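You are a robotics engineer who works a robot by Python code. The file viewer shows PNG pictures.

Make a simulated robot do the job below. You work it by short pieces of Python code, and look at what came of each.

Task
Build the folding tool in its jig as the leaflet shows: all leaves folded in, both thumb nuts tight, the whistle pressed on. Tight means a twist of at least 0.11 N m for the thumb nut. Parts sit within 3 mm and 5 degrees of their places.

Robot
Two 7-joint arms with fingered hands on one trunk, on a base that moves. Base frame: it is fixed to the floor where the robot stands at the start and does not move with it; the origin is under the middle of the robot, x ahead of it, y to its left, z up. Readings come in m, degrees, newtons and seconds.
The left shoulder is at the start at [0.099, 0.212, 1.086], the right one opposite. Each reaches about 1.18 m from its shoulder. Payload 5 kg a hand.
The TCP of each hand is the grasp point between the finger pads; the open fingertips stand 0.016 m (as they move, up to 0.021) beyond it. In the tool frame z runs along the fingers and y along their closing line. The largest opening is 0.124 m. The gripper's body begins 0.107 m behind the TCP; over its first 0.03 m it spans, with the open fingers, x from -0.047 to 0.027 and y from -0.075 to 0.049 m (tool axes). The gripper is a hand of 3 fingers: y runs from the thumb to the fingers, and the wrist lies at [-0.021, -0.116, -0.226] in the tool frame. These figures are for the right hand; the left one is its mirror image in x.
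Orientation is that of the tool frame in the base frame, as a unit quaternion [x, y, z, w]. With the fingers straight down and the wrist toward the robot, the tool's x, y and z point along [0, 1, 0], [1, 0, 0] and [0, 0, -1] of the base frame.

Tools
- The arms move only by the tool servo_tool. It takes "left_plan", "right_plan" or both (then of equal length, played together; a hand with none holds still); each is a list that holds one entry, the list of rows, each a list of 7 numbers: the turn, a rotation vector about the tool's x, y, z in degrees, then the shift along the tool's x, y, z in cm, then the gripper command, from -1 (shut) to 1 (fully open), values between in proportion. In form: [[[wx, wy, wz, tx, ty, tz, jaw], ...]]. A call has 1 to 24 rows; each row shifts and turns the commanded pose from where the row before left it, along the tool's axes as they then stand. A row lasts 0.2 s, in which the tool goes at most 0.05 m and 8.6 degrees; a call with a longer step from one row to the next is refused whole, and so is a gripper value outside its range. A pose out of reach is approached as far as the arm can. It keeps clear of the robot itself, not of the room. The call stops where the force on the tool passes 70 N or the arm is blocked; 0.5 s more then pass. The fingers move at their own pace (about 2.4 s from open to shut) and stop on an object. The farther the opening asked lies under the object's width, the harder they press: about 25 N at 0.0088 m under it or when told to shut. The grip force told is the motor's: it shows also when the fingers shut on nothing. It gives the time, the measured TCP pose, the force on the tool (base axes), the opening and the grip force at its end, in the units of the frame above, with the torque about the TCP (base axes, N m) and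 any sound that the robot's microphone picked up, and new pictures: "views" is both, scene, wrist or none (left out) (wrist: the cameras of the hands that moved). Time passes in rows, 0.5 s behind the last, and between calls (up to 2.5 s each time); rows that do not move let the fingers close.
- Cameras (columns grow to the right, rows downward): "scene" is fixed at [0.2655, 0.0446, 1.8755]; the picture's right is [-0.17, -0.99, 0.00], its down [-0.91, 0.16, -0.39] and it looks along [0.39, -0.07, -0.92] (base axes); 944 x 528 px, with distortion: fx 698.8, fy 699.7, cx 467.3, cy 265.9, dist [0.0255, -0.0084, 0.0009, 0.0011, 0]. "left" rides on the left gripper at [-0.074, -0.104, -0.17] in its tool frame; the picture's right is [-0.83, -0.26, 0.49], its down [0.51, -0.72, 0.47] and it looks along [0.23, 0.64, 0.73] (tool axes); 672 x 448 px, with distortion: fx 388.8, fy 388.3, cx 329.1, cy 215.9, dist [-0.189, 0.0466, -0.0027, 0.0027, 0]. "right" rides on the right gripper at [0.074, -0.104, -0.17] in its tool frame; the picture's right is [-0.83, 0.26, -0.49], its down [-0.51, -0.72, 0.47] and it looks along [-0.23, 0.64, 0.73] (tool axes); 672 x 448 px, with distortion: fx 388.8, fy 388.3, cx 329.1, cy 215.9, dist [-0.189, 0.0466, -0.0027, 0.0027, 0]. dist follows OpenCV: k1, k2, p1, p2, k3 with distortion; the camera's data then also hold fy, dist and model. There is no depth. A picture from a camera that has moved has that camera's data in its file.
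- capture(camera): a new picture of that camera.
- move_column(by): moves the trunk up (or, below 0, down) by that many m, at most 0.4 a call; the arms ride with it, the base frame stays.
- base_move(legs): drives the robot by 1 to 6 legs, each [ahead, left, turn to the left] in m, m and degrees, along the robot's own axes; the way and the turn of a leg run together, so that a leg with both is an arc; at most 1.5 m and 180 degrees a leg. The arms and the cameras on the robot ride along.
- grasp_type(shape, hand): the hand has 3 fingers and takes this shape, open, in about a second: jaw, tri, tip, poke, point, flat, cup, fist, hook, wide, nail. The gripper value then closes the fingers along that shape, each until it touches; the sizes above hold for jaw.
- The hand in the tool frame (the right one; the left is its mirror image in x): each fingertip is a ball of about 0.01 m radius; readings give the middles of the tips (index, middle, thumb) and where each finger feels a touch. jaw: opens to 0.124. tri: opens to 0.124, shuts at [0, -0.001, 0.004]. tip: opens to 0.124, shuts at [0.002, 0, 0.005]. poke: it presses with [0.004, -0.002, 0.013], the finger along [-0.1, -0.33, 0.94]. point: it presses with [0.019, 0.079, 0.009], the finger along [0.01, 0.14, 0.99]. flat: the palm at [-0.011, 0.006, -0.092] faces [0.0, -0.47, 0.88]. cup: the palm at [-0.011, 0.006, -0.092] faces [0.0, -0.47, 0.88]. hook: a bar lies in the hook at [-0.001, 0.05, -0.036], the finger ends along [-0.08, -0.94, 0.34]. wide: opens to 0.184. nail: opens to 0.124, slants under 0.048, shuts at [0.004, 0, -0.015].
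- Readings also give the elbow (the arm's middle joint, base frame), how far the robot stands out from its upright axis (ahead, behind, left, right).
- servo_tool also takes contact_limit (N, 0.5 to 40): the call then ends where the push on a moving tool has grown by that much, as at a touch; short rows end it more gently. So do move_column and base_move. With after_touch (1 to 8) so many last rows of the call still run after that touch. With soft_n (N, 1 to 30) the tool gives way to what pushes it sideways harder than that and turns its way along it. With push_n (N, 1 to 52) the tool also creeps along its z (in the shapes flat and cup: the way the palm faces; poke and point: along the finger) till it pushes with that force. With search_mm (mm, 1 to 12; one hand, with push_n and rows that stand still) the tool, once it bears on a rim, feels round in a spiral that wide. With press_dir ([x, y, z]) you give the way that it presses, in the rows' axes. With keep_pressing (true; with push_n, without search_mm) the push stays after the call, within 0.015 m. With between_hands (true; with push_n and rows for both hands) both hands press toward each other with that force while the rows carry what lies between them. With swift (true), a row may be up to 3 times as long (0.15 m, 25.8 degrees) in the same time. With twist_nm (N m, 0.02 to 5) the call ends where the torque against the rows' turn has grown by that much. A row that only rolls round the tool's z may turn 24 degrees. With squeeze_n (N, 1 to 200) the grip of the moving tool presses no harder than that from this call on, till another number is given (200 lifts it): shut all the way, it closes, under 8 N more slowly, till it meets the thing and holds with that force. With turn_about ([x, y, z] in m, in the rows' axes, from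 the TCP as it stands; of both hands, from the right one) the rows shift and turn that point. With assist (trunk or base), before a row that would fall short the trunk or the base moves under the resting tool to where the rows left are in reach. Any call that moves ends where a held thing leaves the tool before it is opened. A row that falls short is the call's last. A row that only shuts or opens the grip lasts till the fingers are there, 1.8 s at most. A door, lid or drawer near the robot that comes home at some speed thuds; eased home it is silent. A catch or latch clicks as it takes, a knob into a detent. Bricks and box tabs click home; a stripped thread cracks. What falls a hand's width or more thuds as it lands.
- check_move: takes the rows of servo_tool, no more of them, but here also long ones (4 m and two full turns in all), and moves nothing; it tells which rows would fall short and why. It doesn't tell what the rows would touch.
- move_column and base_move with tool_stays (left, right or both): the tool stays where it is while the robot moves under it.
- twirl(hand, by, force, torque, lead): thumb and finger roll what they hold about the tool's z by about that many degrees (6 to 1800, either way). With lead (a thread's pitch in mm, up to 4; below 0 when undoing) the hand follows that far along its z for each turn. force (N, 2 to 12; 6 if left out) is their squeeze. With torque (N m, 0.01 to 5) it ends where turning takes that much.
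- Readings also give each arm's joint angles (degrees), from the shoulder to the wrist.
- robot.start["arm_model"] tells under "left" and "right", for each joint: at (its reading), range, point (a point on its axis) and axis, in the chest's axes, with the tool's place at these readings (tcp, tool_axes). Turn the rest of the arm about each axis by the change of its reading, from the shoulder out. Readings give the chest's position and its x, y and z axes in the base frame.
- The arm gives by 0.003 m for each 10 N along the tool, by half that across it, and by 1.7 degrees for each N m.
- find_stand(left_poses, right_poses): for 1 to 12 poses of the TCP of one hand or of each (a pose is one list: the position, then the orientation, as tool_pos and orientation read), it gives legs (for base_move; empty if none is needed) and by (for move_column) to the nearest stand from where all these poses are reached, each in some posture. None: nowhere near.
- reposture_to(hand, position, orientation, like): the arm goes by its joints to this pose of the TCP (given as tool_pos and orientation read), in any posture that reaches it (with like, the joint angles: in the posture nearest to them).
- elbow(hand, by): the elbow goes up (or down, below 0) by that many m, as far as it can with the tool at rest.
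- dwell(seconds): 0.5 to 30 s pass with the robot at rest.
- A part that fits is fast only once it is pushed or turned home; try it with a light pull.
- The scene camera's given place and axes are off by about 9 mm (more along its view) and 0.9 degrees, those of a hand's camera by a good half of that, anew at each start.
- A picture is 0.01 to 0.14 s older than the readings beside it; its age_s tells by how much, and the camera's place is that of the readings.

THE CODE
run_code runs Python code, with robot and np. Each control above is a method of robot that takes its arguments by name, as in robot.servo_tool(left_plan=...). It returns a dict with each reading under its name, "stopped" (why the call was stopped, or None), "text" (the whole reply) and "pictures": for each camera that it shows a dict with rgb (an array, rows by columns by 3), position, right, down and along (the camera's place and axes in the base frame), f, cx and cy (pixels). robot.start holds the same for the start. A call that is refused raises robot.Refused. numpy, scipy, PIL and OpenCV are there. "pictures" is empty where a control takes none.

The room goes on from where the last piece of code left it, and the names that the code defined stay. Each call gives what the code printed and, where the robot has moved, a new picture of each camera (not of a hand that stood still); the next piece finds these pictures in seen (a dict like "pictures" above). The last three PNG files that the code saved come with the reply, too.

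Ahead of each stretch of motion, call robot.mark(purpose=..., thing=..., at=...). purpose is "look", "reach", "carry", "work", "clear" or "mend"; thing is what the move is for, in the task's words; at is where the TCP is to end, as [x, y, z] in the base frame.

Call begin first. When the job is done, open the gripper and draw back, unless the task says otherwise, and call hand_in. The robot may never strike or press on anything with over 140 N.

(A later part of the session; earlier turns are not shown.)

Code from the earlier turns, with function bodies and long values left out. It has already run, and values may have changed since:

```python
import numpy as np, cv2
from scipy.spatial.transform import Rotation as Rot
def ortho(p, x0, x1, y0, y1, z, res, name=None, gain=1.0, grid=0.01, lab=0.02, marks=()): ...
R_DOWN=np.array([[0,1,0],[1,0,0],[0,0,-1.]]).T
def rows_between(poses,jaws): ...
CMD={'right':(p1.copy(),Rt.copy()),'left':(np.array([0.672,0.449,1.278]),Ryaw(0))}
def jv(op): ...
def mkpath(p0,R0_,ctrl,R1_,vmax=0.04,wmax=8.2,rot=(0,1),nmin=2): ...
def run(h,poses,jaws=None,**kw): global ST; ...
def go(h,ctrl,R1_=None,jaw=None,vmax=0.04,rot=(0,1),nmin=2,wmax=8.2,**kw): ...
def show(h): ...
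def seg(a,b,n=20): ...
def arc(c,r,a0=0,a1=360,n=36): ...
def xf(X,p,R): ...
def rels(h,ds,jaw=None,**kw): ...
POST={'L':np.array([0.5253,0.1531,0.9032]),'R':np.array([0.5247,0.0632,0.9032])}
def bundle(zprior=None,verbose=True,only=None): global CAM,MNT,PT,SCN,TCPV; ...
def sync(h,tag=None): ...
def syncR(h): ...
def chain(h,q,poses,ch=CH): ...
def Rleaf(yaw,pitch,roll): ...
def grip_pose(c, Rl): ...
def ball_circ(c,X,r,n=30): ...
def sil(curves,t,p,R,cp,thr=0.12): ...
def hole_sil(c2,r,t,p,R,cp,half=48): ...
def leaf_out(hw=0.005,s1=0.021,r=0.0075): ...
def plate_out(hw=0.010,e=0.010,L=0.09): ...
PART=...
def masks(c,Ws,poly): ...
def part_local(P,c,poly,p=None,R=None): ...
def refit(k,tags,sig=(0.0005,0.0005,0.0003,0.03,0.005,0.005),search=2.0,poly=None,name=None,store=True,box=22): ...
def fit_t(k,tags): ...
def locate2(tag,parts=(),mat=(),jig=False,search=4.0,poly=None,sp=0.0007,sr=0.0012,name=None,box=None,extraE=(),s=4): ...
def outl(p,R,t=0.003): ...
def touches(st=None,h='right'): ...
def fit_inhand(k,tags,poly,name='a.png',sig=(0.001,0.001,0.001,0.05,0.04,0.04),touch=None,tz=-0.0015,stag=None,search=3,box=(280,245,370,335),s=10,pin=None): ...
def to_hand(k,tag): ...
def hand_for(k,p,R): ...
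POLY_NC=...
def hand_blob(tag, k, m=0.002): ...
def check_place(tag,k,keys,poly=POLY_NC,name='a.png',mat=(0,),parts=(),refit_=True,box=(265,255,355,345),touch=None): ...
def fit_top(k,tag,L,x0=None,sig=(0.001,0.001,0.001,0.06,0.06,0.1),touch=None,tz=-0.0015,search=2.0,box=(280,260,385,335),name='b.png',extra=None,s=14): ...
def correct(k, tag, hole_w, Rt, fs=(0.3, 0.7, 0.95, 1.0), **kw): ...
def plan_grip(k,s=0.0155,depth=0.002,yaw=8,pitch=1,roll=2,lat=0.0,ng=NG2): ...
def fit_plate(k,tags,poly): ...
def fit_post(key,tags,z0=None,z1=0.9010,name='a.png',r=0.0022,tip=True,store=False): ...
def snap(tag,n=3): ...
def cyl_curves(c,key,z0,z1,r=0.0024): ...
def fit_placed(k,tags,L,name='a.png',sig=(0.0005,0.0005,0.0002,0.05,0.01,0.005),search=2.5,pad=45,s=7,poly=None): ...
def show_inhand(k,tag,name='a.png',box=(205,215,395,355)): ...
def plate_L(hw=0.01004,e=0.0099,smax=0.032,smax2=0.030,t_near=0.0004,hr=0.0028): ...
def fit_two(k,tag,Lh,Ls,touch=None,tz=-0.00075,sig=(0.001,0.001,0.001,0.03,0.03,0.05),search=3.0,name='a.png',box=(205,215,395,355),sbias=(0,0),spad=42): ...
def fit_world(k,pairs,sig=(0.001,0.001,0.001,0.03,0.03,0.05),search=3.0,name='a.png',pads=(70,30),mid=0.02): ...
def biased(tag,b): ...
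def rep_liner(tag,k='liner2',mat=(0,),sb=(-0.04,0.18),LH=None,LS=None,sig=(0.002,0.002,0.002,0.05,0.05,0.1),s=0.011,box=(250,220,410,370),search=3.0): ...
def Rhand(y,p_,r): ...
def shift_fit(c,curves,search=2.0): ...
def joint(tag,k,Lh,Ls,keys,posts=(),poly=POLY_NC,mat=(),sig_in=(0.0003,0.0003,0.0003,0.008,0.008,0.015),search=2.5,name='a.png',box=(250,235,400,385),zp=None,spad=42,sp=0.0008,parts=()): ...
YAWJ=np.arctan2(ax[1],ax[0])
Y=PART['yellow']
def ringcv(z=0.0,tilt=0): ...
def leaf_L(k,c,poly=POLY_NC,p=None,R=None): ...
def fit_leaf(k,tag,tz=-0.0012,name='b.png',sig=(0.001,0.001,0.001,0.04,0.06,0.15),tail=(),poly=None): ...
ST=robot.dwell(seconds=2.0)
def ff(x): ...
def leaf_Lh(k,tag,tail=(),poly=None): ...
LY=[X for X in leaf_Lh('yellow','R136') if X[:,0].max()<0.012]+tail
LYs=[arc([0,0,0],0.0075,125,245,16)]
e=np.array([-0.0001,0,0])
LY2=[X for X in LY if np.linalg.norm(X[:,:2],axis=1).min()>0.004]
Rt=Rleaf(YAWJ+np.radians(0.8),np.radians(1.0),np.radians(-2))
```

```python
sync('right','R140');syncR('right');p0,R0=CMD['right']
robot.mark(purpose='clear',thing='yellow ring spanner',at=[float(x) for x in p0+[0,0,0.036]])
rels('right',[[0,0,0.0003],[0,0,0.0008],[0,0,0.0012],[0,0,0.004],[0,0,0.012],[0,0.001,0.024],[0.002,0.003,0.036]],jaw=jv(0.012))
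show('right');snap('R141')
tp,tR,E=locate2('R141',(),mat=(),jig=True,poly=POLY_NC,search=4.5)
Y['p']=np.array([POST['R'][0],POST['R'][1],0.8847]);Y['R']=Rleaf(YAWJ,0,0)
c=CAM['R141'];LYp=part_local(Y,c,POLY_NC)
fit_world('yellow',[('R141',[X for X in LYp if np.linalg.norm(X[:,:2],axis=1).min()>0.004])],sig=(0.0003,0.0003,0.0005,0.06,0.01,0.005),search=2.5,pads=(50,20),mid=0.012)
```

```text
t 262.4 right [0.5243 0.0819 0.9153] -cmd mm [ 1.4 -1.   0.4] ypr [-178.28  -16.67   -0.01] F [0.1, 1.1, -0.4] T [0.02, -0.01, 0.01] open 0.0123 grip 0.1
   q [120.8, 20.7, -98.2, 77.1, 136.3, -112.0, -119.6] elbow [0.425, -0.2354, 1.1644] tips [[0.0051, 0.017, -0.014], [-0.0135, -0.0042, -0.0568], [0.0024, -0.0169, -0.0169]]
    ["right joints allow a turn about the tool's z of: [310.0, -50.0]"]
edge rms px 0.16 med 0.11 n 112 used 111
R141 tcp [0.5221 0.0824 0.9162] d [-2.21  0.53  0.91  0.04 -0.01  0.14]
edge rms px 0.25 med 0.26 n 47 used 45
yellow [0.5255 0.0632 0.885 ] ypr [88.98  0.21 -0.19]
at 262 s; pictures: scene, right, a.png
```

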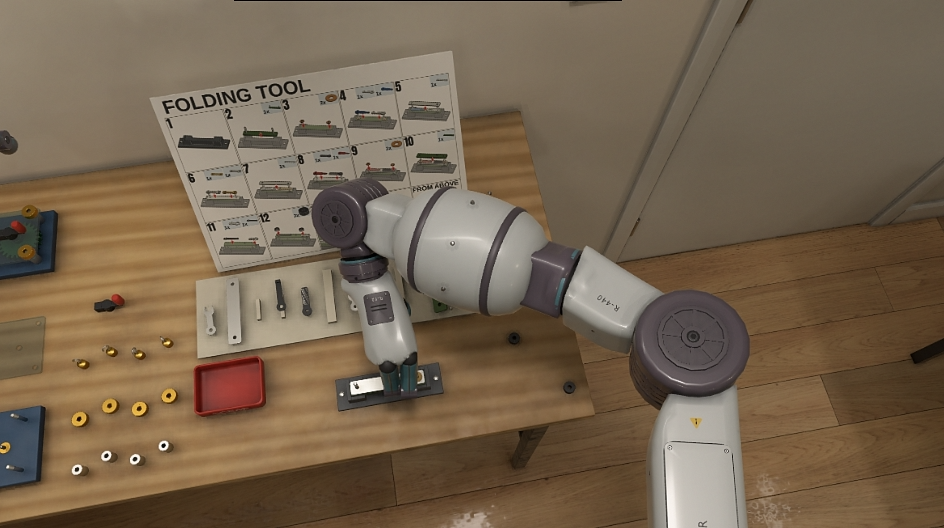

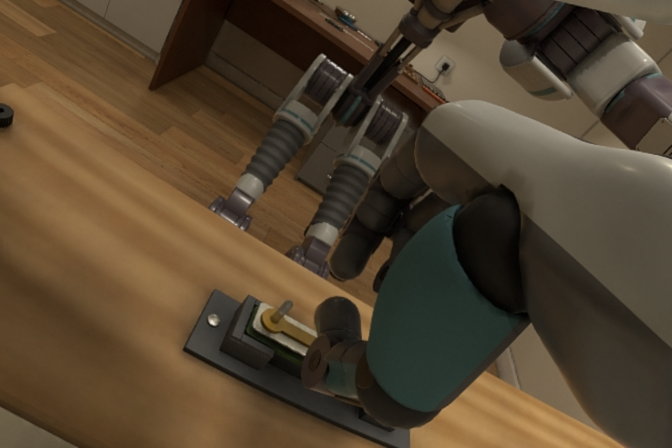

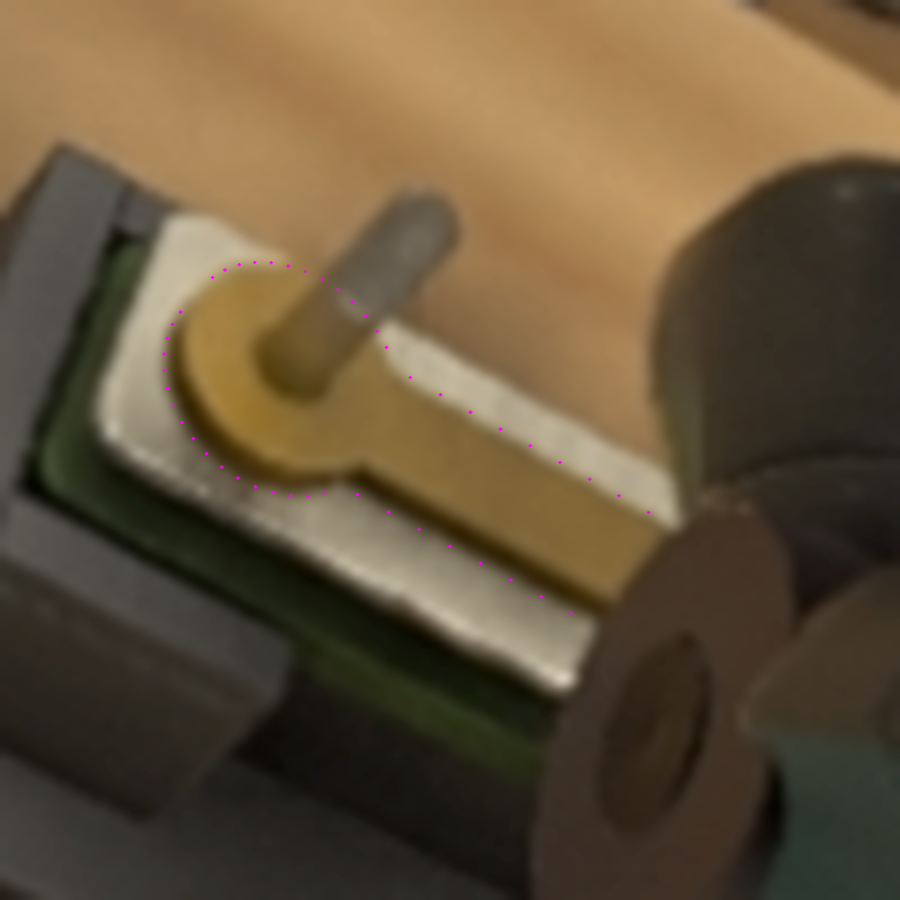

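```python
W=PART['wrench'];print(W['p'],np.degrees(Rot.from_matrix(W['R']).as_euler('ZYX')))
p,R=plan_grip('wrench',s=0.017,depth=0.002,yaw=6,pitch=1,roll=3)
print(p,np.round(Rot.from_matrix(R@R_DOWN.T).as_euler('ZYX',degrees=True),2))
sync('right');syncR('right');p0,R0=CMD['right']
poses=mkpath(p0,R0,[p0+[0.04,0.04,0.035],p+[-0.01,-0.04,0.08],p+[0,0,0.045],p+[0,0,0.013]],R,vmax=0.035,wmax=8,rot=(0.0,0.85))
print(len(poses));q=chain('right',np.array(ST['right_joint angles']),poses[3::4]+[poses[-1],(p,R)])
for pp,RR_ in poses[::2]:
    pts=[pp+RR_@x for x in ([0.003,0,-0.005],[-0.002,0.035,-0.007],[0,-0.054,-0.014])]
    print(' | '.join('%.3f %.3f %.3f'%tuple(x) for x in pts))
print(robot.check_move(right_plan=[rows_between(poses,[-1]*len(poses))])['text'])
ortho(CAM['SR123'],0.58,0.78,0.28,0.50,0.865,0.00022,'a.png',gain=1.2)
```

```text
[0.6581 0.3675 0.8669] [0. 0. 0.]
[0.6751 0.3681 0.8584] [83.99  3.09  0.68]
19
[0.537 0.097 0.924] e 0.0000 m 11.1 [ 121.   22.  -99.   76.  139. -104. -110.] elbow [ 0.423 -0.244  1.177]
[0.585 0.176 0.934] e 0.0000 m 25.1 [116.  19. -86.  73. 130. -90. -82.] elbow [ 0.426 -0.226  1.139]
[0.638 0.283 0.925] e 0.0000 m 35.7 [114.  13. -83.  70. 115. -72. -54.] elbow [ 0.437 -0.171  1.13 ]
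[0.673 0.361 0.891] e 0.0000 m 28.9 [114.   6. -86.  67.  98. -60. -27.] elbow [ 0.441 -0.113  1.125]
[0.675 0.368 0.871] e 0.0000 m 27.7 [111.   5. -84.  65.  95. -60. -28.] elbow [ 0.438 -0.103  1.105]
[0.675 0.368 0.858] e 0.0000 m 27.5 [110.   4. -83.  65.  93. -60. -28.] elbow [ 0.436 -0.102  1.092]
0.526 0.079 0.920 | 0.493 0.083 0.932 | 0.580 0.084 0.913
0.531 0.085 0.924 | 0.498 0.093 0.936 | 0.586 0.084 0.918
0.546 0.107 0.933 | 0.516 0.124 0.942 | 0.598 0.092 0.929
0.569 0.148 0.939 | 0.545 0.172 0.946 | 0.616 0.119 0.938
0.597 0.201 0.939 | 0.579 0.231 0.945 | 0.635 0.161 0.942
0.623 0.255 0.935 | 0.613 0.288 0.938 | 0.650 0.207 0.941
0.648 0.308 0.924 | 0.647 0.344 0.926 | 0.661 0.256 0.933
0.665 0.350 0.906 | 0.672 0.384 0.907 | 0.665 0.296 0.918
0.672 0.367 0.886 | 0.680 0.402 0.886 | 0.669 0.314 0.898
0.672 0.369 0.876 | 0.681 0.403 0.876 | 0.670 0.315 0.888
every row is in reach
right fingertips at the last pose, as now bent (base frame): [[0.672, 0.387, 0.884], [0.688, 0.366, 0.928], [0.67, 0.353, 0.889]]
at 262 s; pictures: scene, a.png
```

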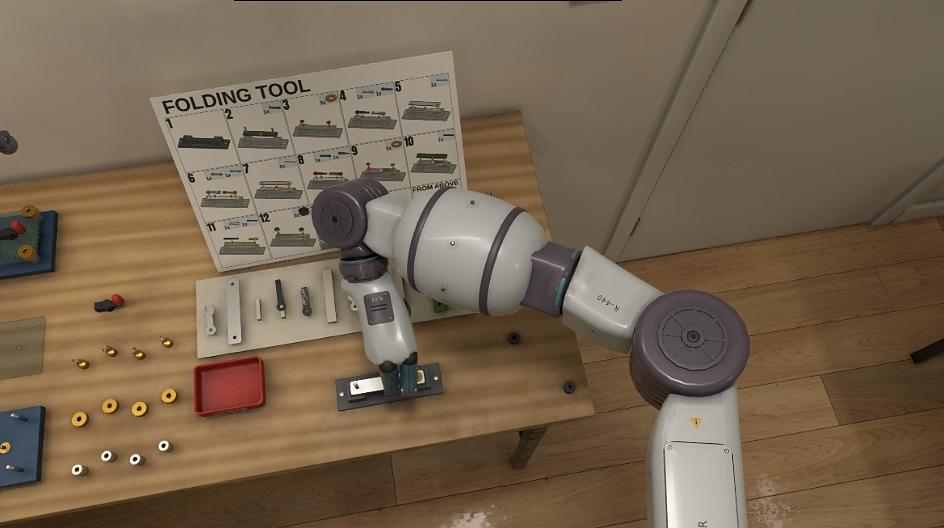

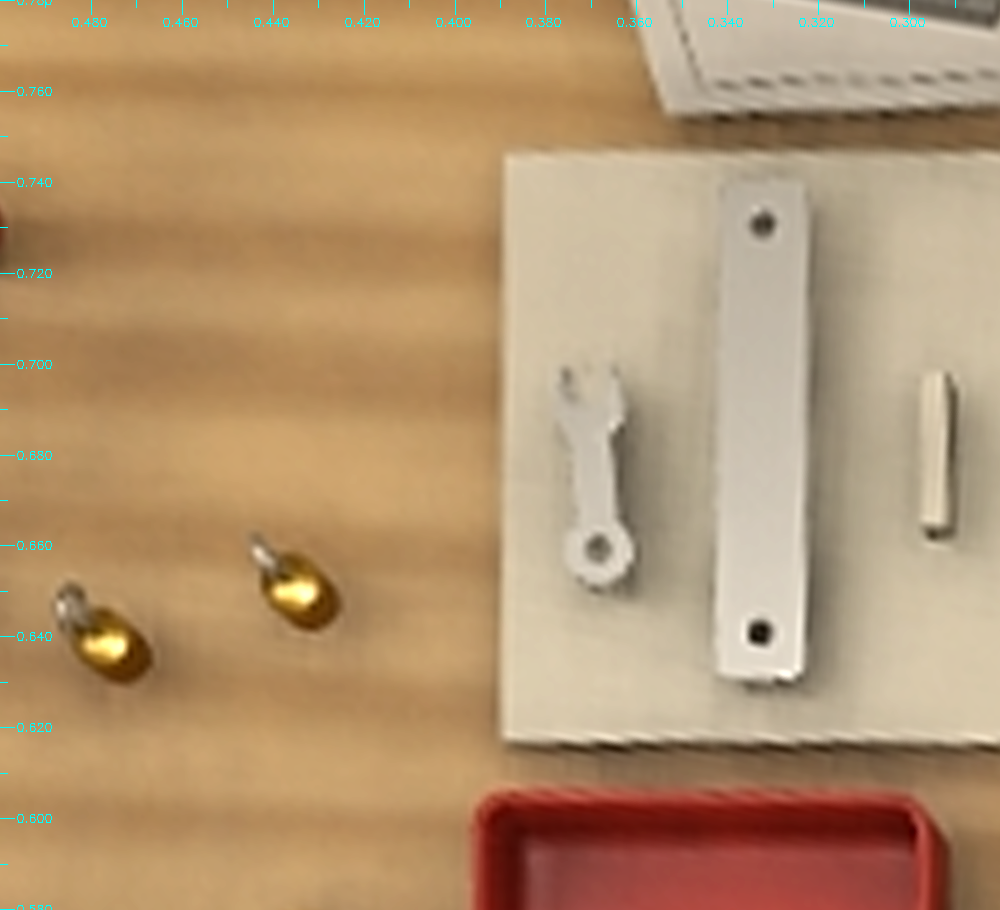

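```python
W['R']=Rleaf(np.radians(2.0),0,0);W['p']=np.array([0.6587,0.3678,0.8664])
p,R=plan_grip('wrench',s=0.0175,depth=0.002,yaw=6,pitch=1,roll=3)
robot.mark(purpose='reach',thing='spanner',at=[float(x) for x in p])
poses=mkpath(p0,R0,[p0+[0.04,0.04,0.035],p+[-0.01,-0.04,0.08],p+[0,0,0.045],p+[0,0,0.013]],R,vmax=0.035,wmax=8,rot=(0.0,0.85))
run('right',poses,jv(0.010))
show('right');snap('R142')
tp,tR,E=locate2('R142',('liner1','wrench'),mat=(0,),jig=False,poly=POLY_NC,search=4,sp=0.0012)
to_hand('wrench','R142');show_inhand('wrench','R142',box=(230,220,410,370))
```

```text
t 266.1 right [0.6746 0.372  0.8693] -cmd mm [-1.6  2.9 -1.6] ypr [86.13  3.02  1.05] F [-0.3, 0.8, 0.0] T [-0.02, 0.0, 0.02] open 0.0102 grip 0.2
   q [127.4, 1.9, -111.5, 64.3, 127.4, -45.3, -38.4] elbow [0.4404, -0.0806, 1.2152] tips [[0.0055, 0.015, -0.0137], [-0.0135, -0.0042, -0.0568], [0.0027, -0.0157, -0.0169]]
    ["right joints allow a turn about the tool's z of: [40.0, -50.0]"]
edge rms px 0.28 med 0.20 n 162 used 139
R142 tcp [0.6756 0.372  0.8689] d [ 0.97  0.02 -0.43 -0.   -0.01  0.05]
at 266 s; pictures: scene, right, a.png
```

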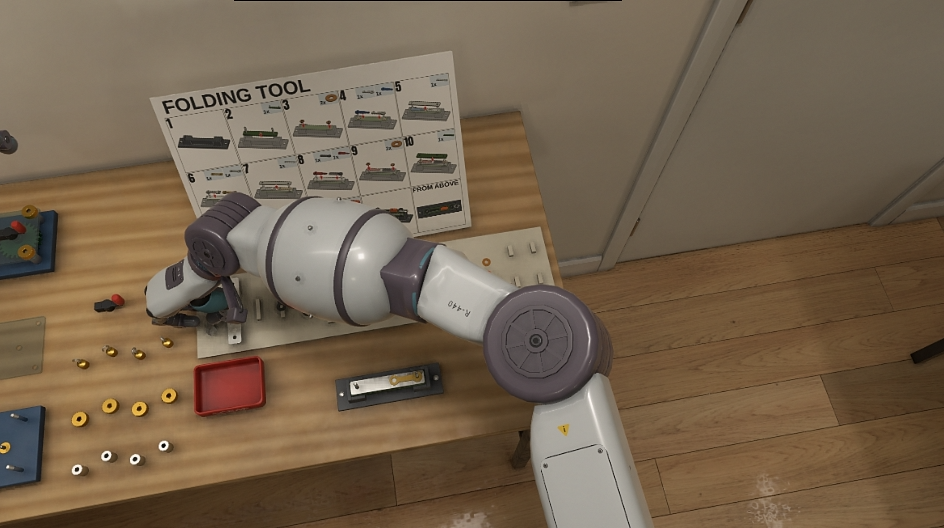

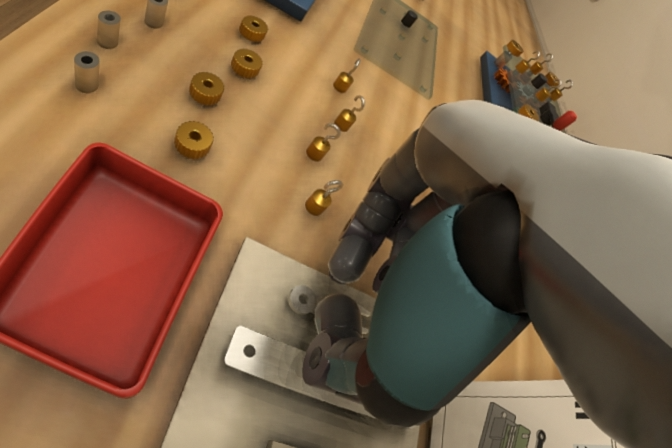

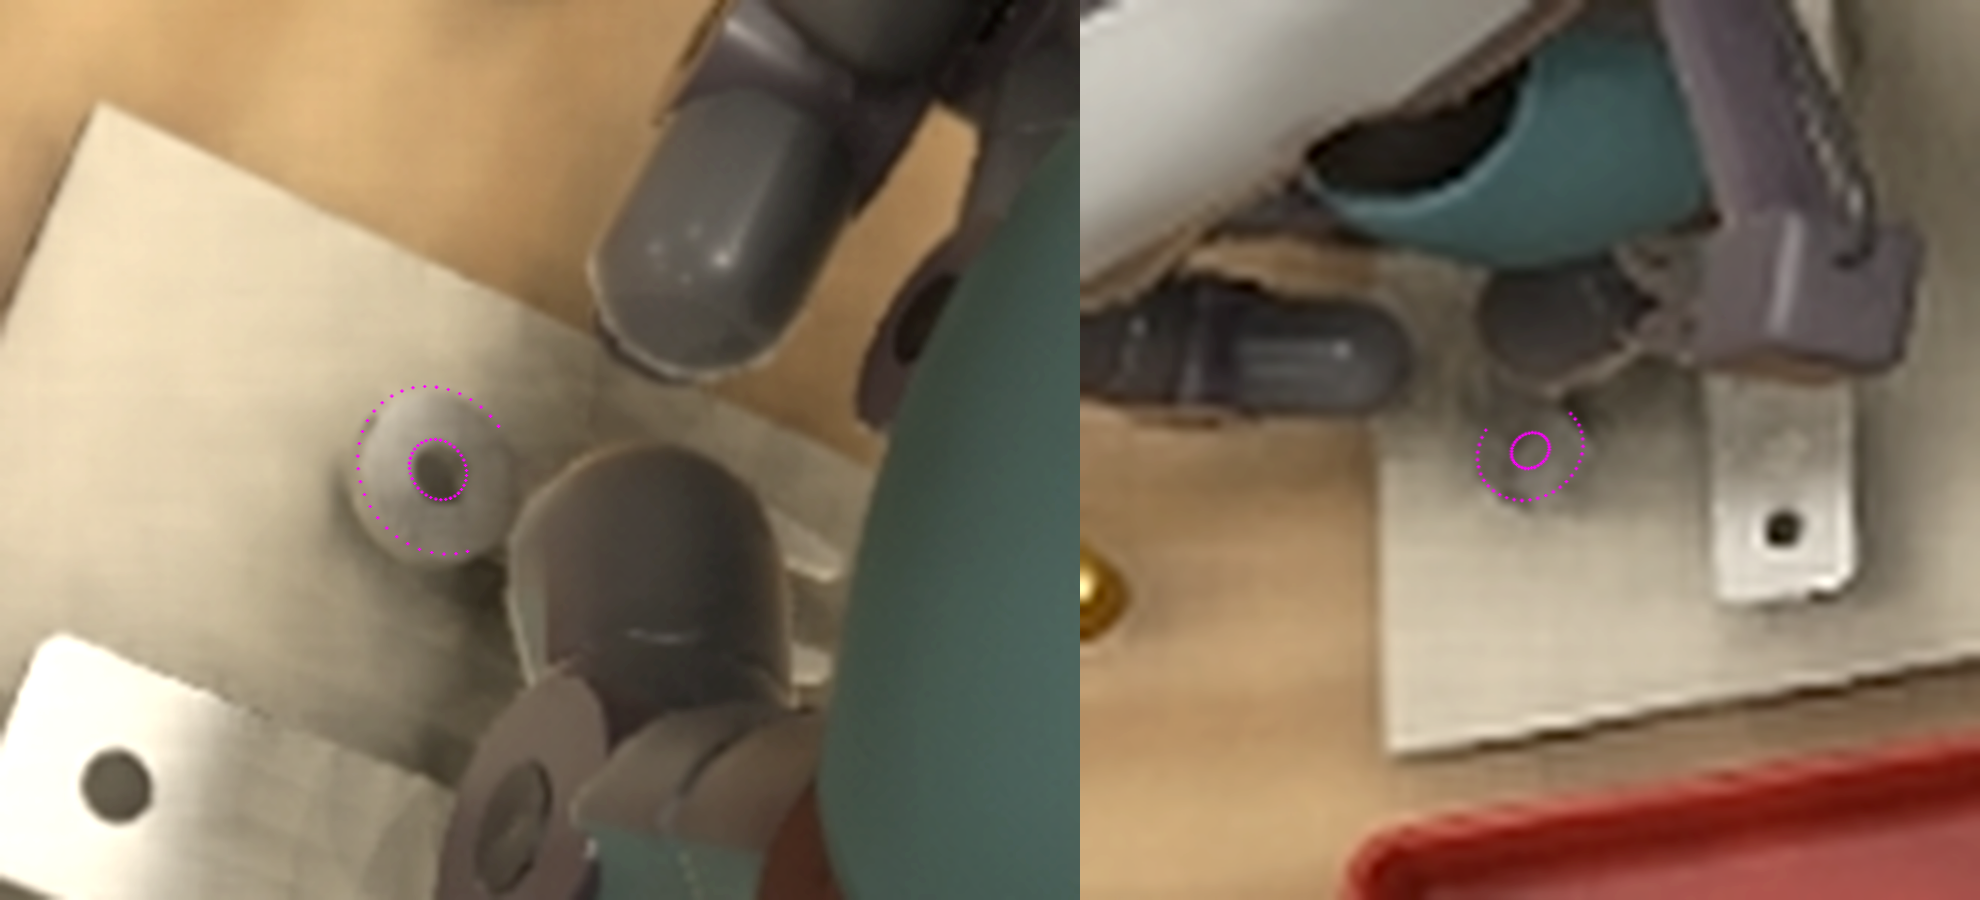

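```python
tp,tR,E=locate2('R142',('liner1',),mat=(0,3),jig=False,poly=POLY_NC,search=4,sp=0.001,name='b.png',box=(170,220,410,448),s=4)
W['out']=leaf_out(0.0045,0.024)
Lw_=part_local(W,CAM['R142'],POLY_NC)
Lws_=[arc([0,0,-0.001],0.0075,45,315,24),seg([0.009,-0.0045,-0.001],[0.023,-0.0045,-0.001],10),seg([0.023,0.0045,-0.001],[0.009,0.0045,-0.001],10)]
cs123=CAM['SR123'];L1_=PART['liner1'];bb,_=shift_fit(cs123,[xf(X,L1_['p'],L1_['R']) for X in part_local(L1_,cs123,[])]);print(bb)
fit_world('wrench',[('R142',Lw_),(biased('SR123',bb),Lws_)],sig=(0.001,0.001,0.0002,0.03,0.003,0.003),search=2.5,pads=(50,20),mid=0.015)
p,R=plan_grip('wrench',s=0.0175,depth=0.002,yaw=6,pitch=1,roll=3);print(p-tp,L1_['p'])
```

```text
edge rms px 0.26 med 0.13 n 131 used 111
R142 tcp [0.6757 0.3721 0.8682] d [ 1.1   0.12 -1.06 -0.02 -0.    0.03]
edge rms px 0.25 med 0.21 n 148 used 148
[-0.2549 -0.0903]
edge rms px 0.21 med 0.15 n 90 used 83
wrench [0.659  0.3676 0.8663] ypr [ 4.58 -0.01 -0.  ]
[ 0.0007 -0.0025 -0.0105] [0.6407 0.3325 0.8652]
at 266 s; pictures: b.png, a.png
```

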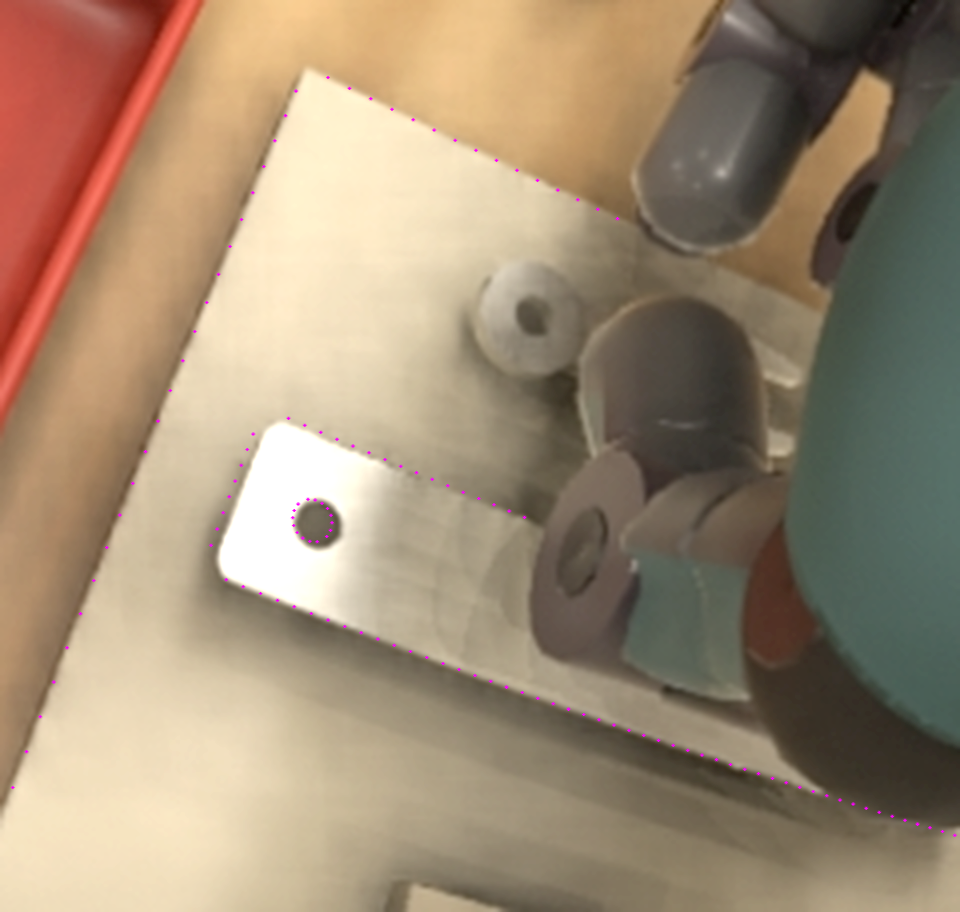

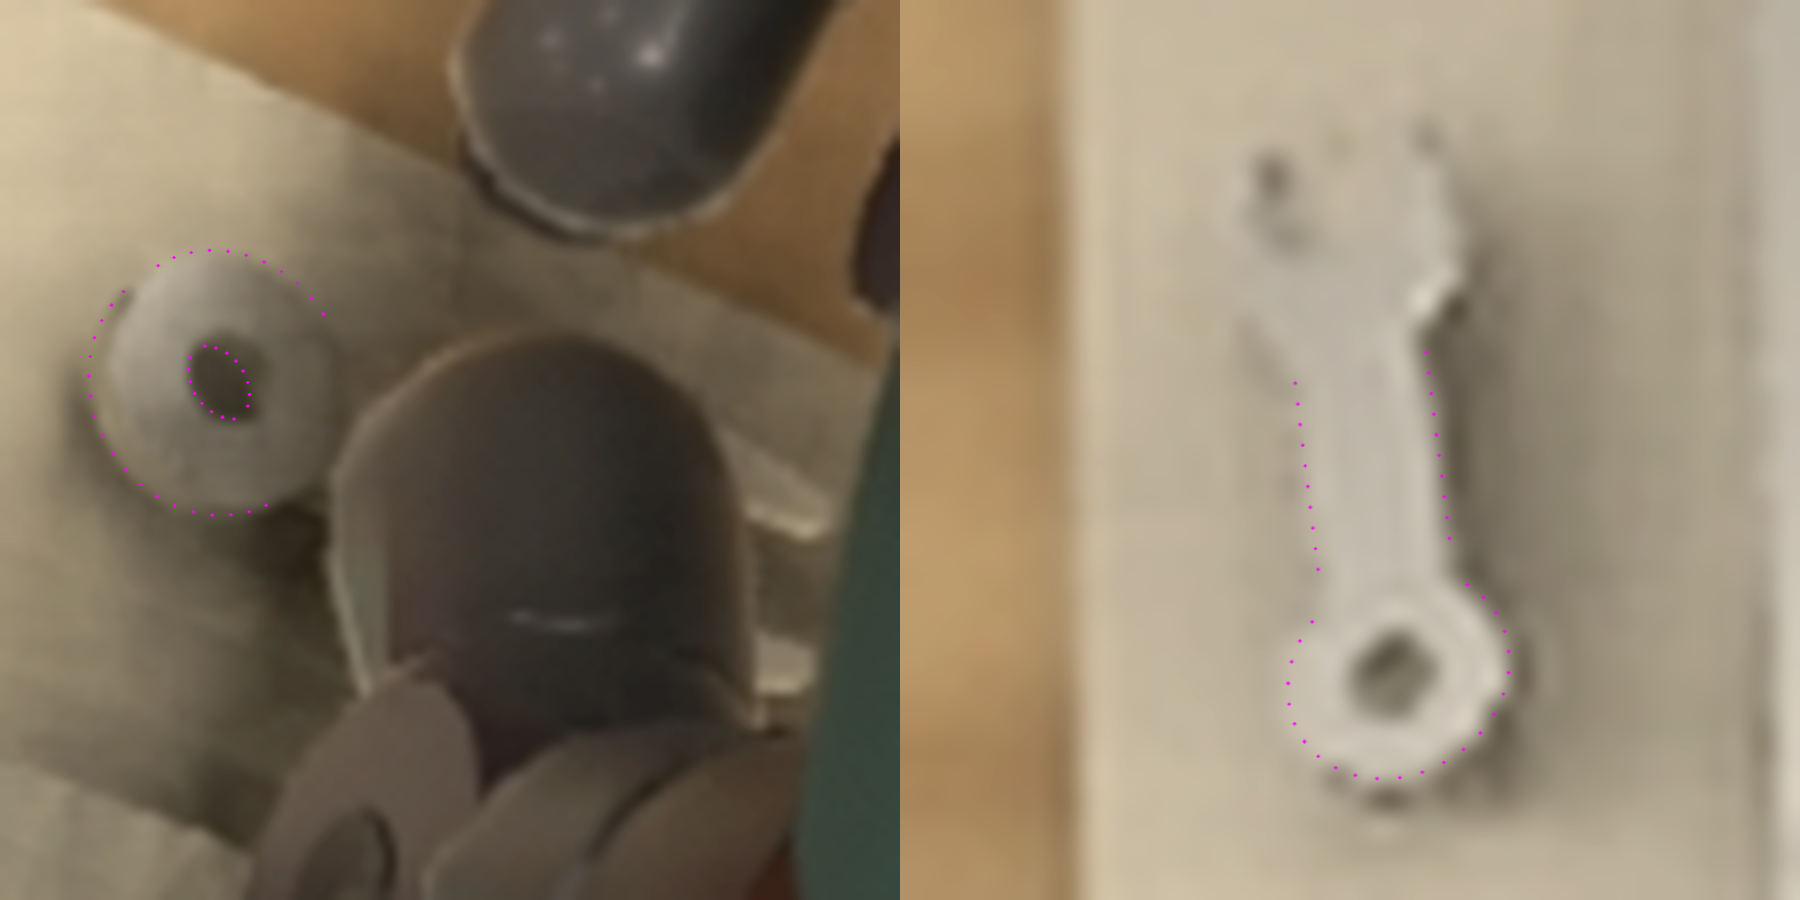

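```python
L1_['p']=np.array([0.6411,0.3322,0.8648])
tp,tR,E=locate2('R142',('liner1',),mat=(0,3),jig=False,poly=POLY_NC,search=4,sp=0.001)
fit_world('wrench',[('R142',Lw_),(biased('SR123',bb),Lws_)],sig=(0.001,0.001,0.0002,0.03,0.003,0.003),search=2.5,pads=(50,20),mid=0.015,name=None)
p,R=plan_grip('wrench',s=0.0183,depth=0.002,yaw=7,pitch=1,roll=3);print(p-tp)
sync('right','R142');syncR('right')
go('right',[p+[0,0,0.006],p+[0,0,0.0003]],R,vmax=0.004,nmin=4,contact_limit=3)
show('right');print(touches());snap('R143')
tp,tR,E=locate2('R143',('wrench','liner1'),mat=(0,3),jig=False,poly=POLY_NC,search=4,sp=0.001)
to_hand('wrench','R143');show_inhand('wrench','R143',box=(250,220,410,370),name='b.png')
print('edges',[np.round((W['tp']+W['tR']@[0.015,l,0])*1000,1) for l in (0.0045,-0.0045)])
```

```text
edge rms px 0.25 med 0.15 n 131 used 115
R142 tcp [0.6756 0.3715 0.8693] d [ 0.97 -0.5   0.05 -0.02  0.    0.02]
edge rms px 0.22 med 0.15 n 90 used 83
wrench [0.6592 0.3674 0.8662] ypr [ 5.39 -0.02 -0.  ]
[ 0.0018 -0.0017 -0.0116]
t 267.5 right [0.6774 0.3692 0.858 ] -cmd mm [ 0.  -0.6 -0. ] ypr [88.17  2.87  0.3 ] F [0.2, 1.0, -0.5] T [0.04, 0.0, 0.02] open 0.0102 grip 0.1
   q [127.1, 1.6, -111.9, 63.3, 128.6, -45.6, -42.1] elbow [0.4449, -0.0794, 1.2085] tips [[0.0055, 0.015, -0.0137], [-0.0135, -0.0042, -0.0568], [0.0027, -0.0157, -0.0169]]
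    ["right joints allow a turn about the tool's z of: [40.0, -50.0]"]
[None, None, None]
edge rms px 0.25 med 0.20 n 145 used 122
R143 tcp [0.6788 0.3689 0.8583] d [ 1.39 -0.26  0.26 -0.04 -0.02  0.16]
edges [array([ 5.2,  3.8, -8.2]), array([ 4.1, -5.1, -7.7])]
at 268 s; pictures: scene, right, b.png
```

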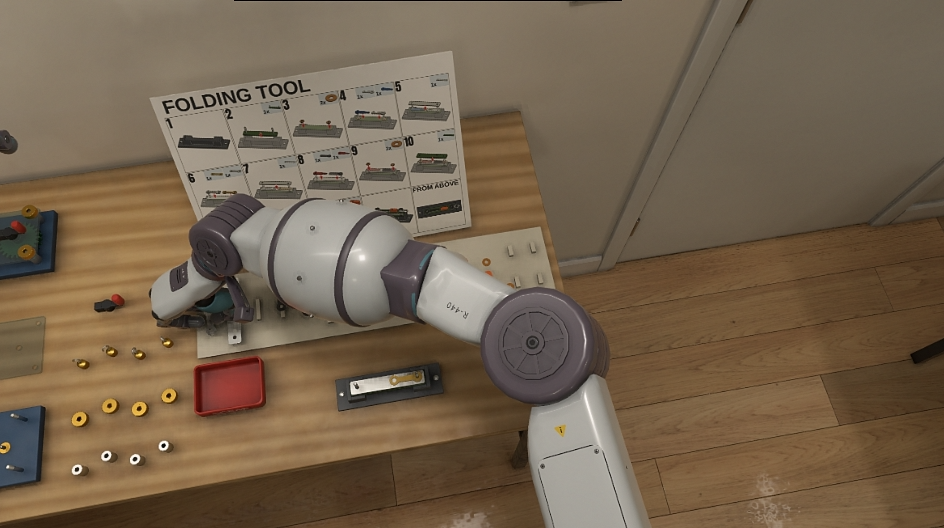

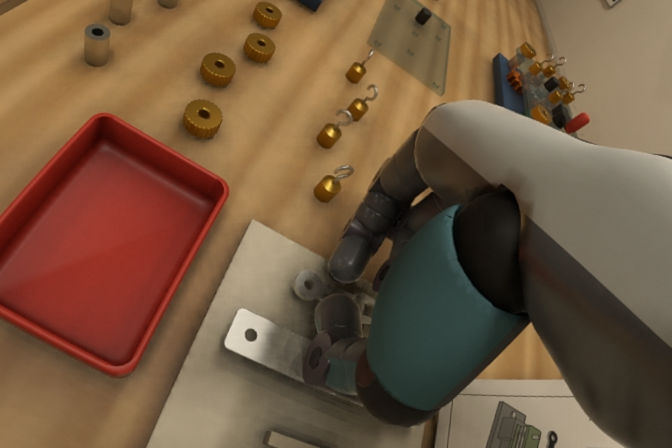

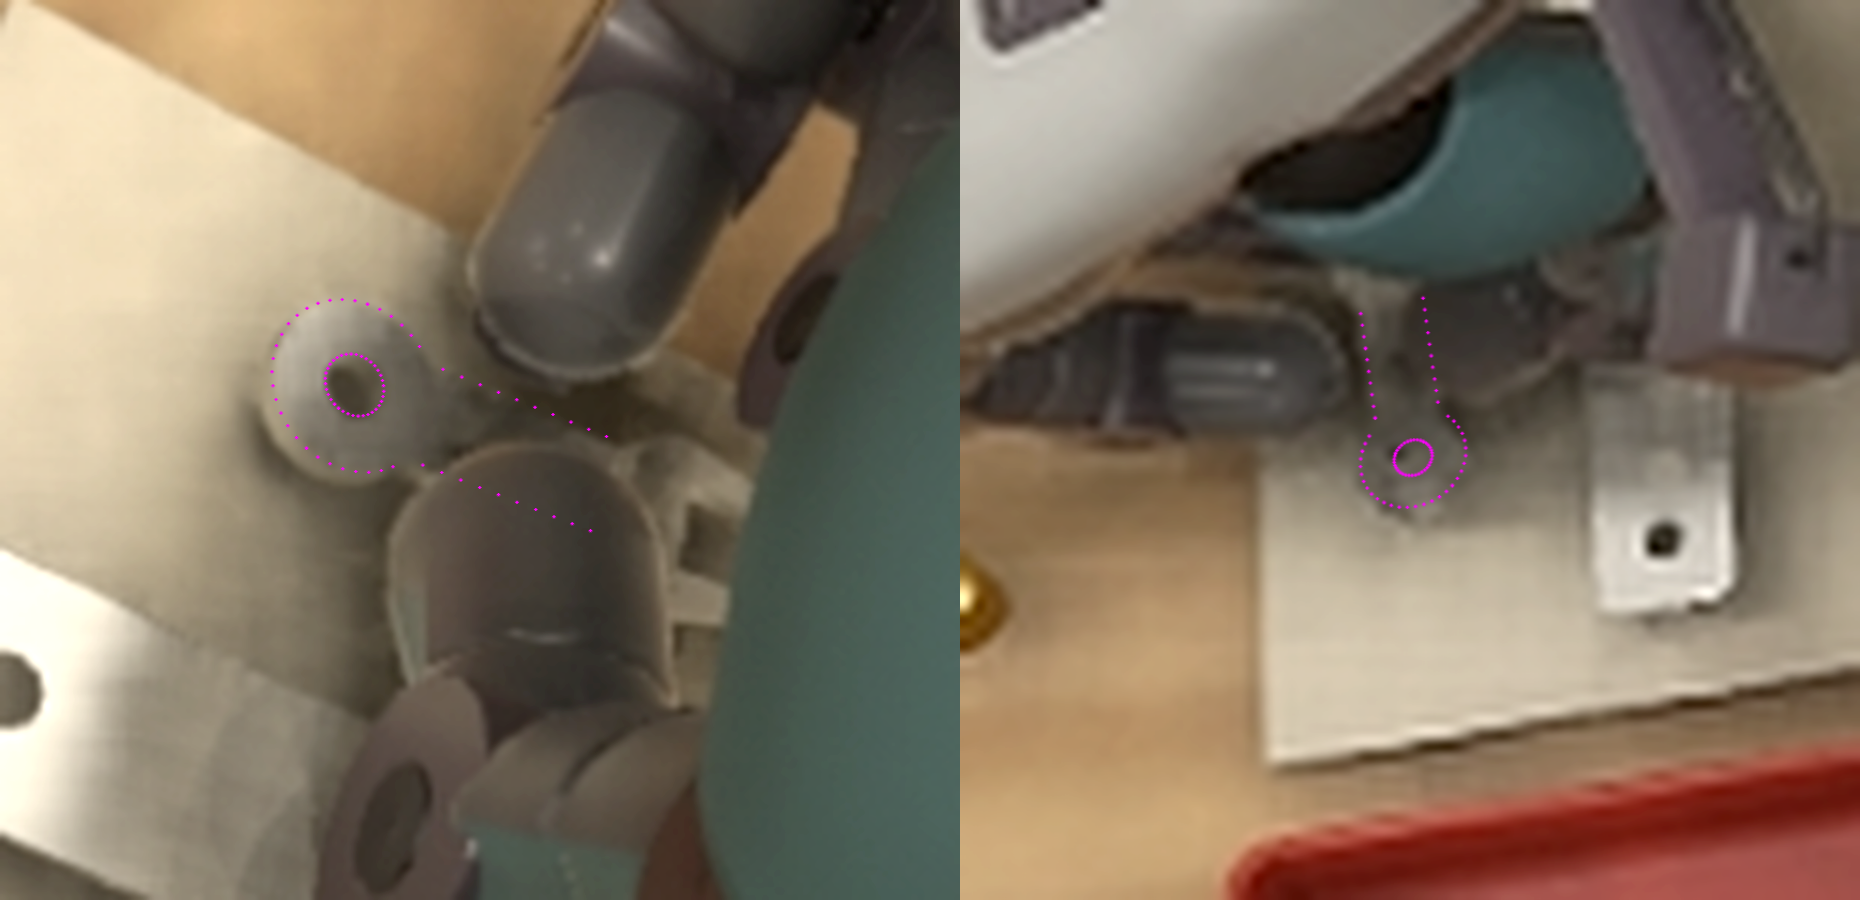

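```python
CMD['right']=tuple(x.copy() for x in TCPV['R143'])
d=np.array([-0.0005,-0.0003,-0.0006])
rels('right',[d,d,d,d,d],jaw=[jv(0.010)]+[-1]*4,squeeze_n=5)
show('right');print(touches());snap('R144')
tp,tR,E=locate2('R144',('liner1',),mat=(0,3),jig=False,poly=POLY_NC,search=4,sp=0.001)
to_hand('wrench','R144');show_inhand('wrench','R144',box=(250,220,410,370),name='b.png')
```

```text
t 269.4 right [0.6775 0.3688 0.858 ] -cmd mm [-0.8  0.2  0.3] ypr [88.17  2.87  0.3 ] F [-0.9, 2.3, 0.6] T [0.02, 0.02, 0.01] open 0.0029 grip 4.7
   q [127.2, 1.7, -112.0, 63.7, 128.4, -45.4, -41.9] elbow [0.4475, -0.0826, 1.2054] tips [[0.0055, 0.0109, -0.0151], [-0.0134, -0.0047, -0.0666], [0.0025, -0.0133, -0.0168]]
    ['left_mean force: [0.06, -0.21, 0.07]', 'right_mean force: [-0.37, 0.83, 0.96]', 'right_touch: [[0.0016, 0.0043, -0.0063], -, [-0.0031, -0.0044, -0.0056]]', "right joints allow a turn about the tool's z of: [40.0, -50.0]"]
[array([ 0.0016,  0.0043, -0.0063]), None, array([-0.0031, -0.0044, -0.0056])]
edge rms px 0.25 med 0.18 n 100 used 82
R144 tcp [0.6775 0.3685 0.8574] d [ 0.03 -0.32 -0.55 -0.03 -0.01  0.12]
at 269 s; pictures: scene, right, b.png
```

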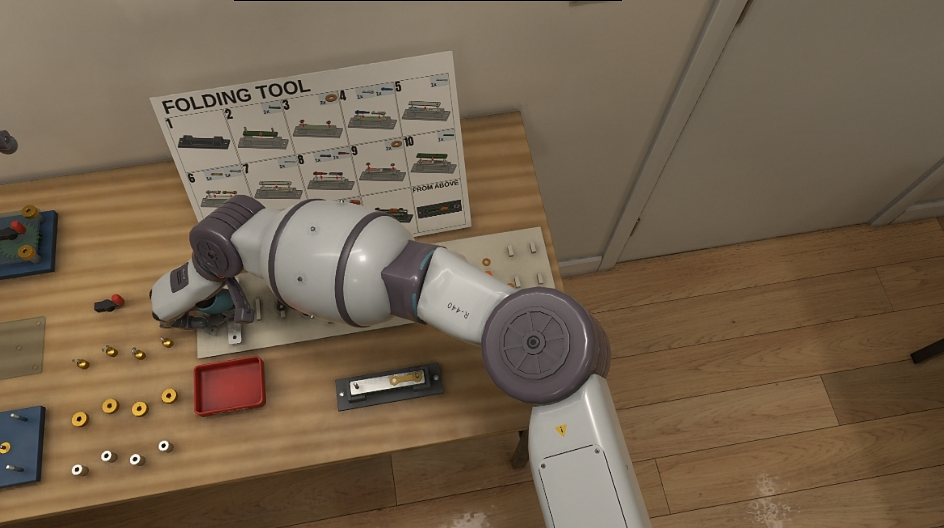

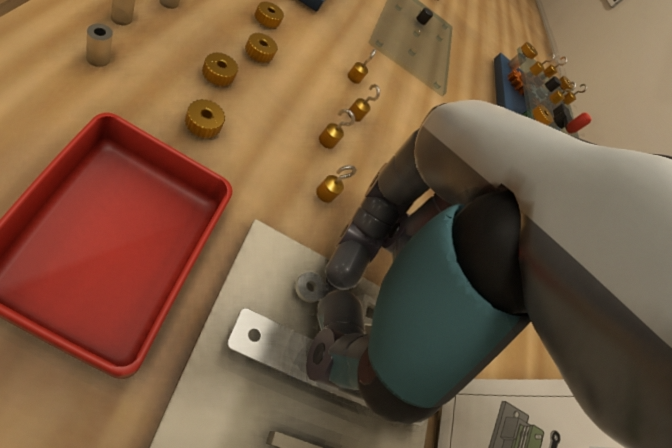

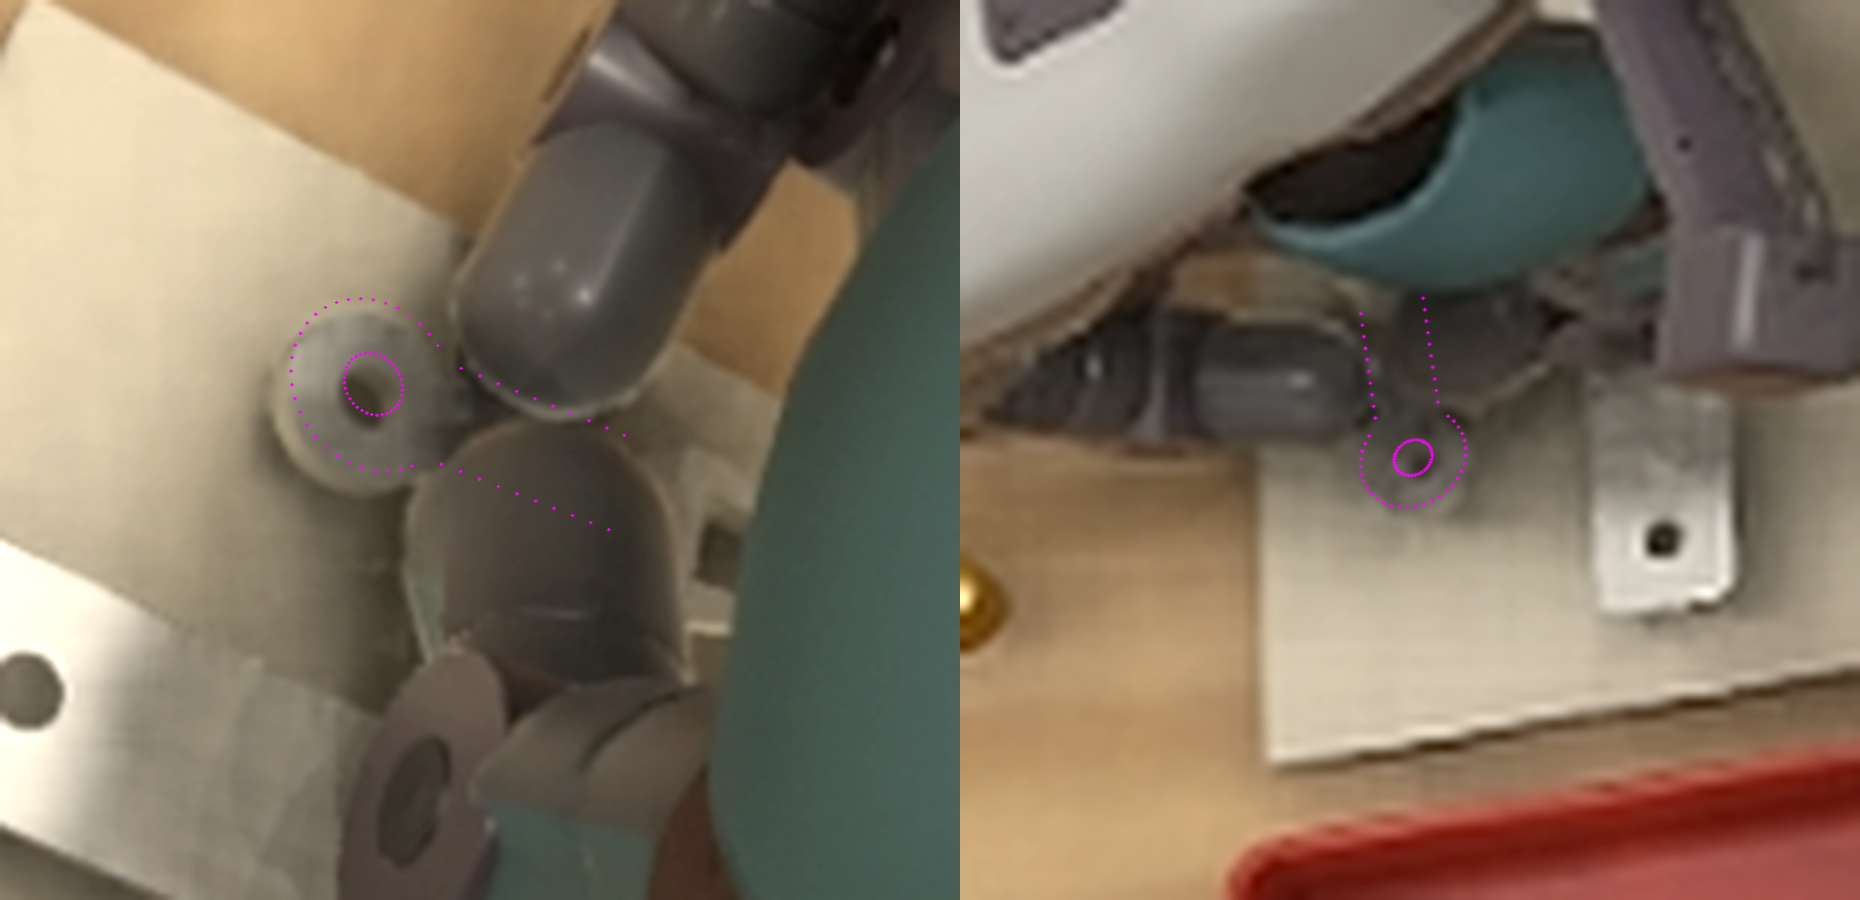

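```python
robot.mark(purpose='carry',thing='spanner',at=[0.526,0.135,0.877])
rels('right',[[0,0,z] for z in (0.0008,0.002,0.0035,0.005,0.006,0.006,0.006,0.006)])
show('right');print(touches());snap('R145')
tp,tR,E=locate2('R145',('liner1',),mat=(0,3),jig=False,poly=POLY_NC,search=4,sp=0.001)
W['tp']=W['tp']+[0,-0.001,0.0005]
fit_leaf('wrench','R145')
```

```text
t 271.1 right [0.6778 0.3691 0.8656] -cmd mm [-0.5  0.5  1.9] ypr [88.17  2.87  0.3 ] F [0.4, -0.1, 0.2] T [0.01, 0.05, 0.01] open 0.0026 grip 4.5
   q [127.6, 1.9, -111.6, 64.0, 128.3, -45.8, -41.5] elbow [0.4461, -0.0849, 1.2103] tips [[0.0055, 0.0109, -0.0151], [-0.0125, -0.0043, -0.0679], [0.0025, -0.0133, -0.0168]]
    ['left_mean force: [0.13, -0.22, 0.13]', 'right_mean force: [-0.13, -0.18, -0.33]', 'right_touch: [[0.0, 0.0041, -0.0059], -, [-0.0033, -0.0046, -0.0061]]', "right joints allow a turn about the tool's z of: [40.0, -50.0]"]
[array([ 0.    ,  0.0041, -0.0059]), None, array([-0.0033, -0.0046, -0.0061])]
edge rms px 0.27 med 0.18 n 115 used 98
R145 tcp [0.6775 0.3682 0.8649] d [-0.33 -0.91 -0.69 -0.03 -0.01  0.13]
edge rms px 0.18 med 0.10 n 63 used 58
wrench hole in tool [ 0.0179 -0.0031 -0.0073] ypr [ 8.22 -2.24  5.63]
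  touches in part [array([18.6,  4.3, -2.6]), array([20.7, -4.7, -1.5])]
edge rms px 0.20 med 0.12 n 63 used 59
wrench hole in tool [ 0.0178 -0.003  -0.007 ] ypr [ 8.31 -2.78  5.73]
  touches in part [array([18.6,  4.2, -2.5]), array([20.6, -4.9, -1.5])]
at 271 s; pictures: scene, right, b.png
```

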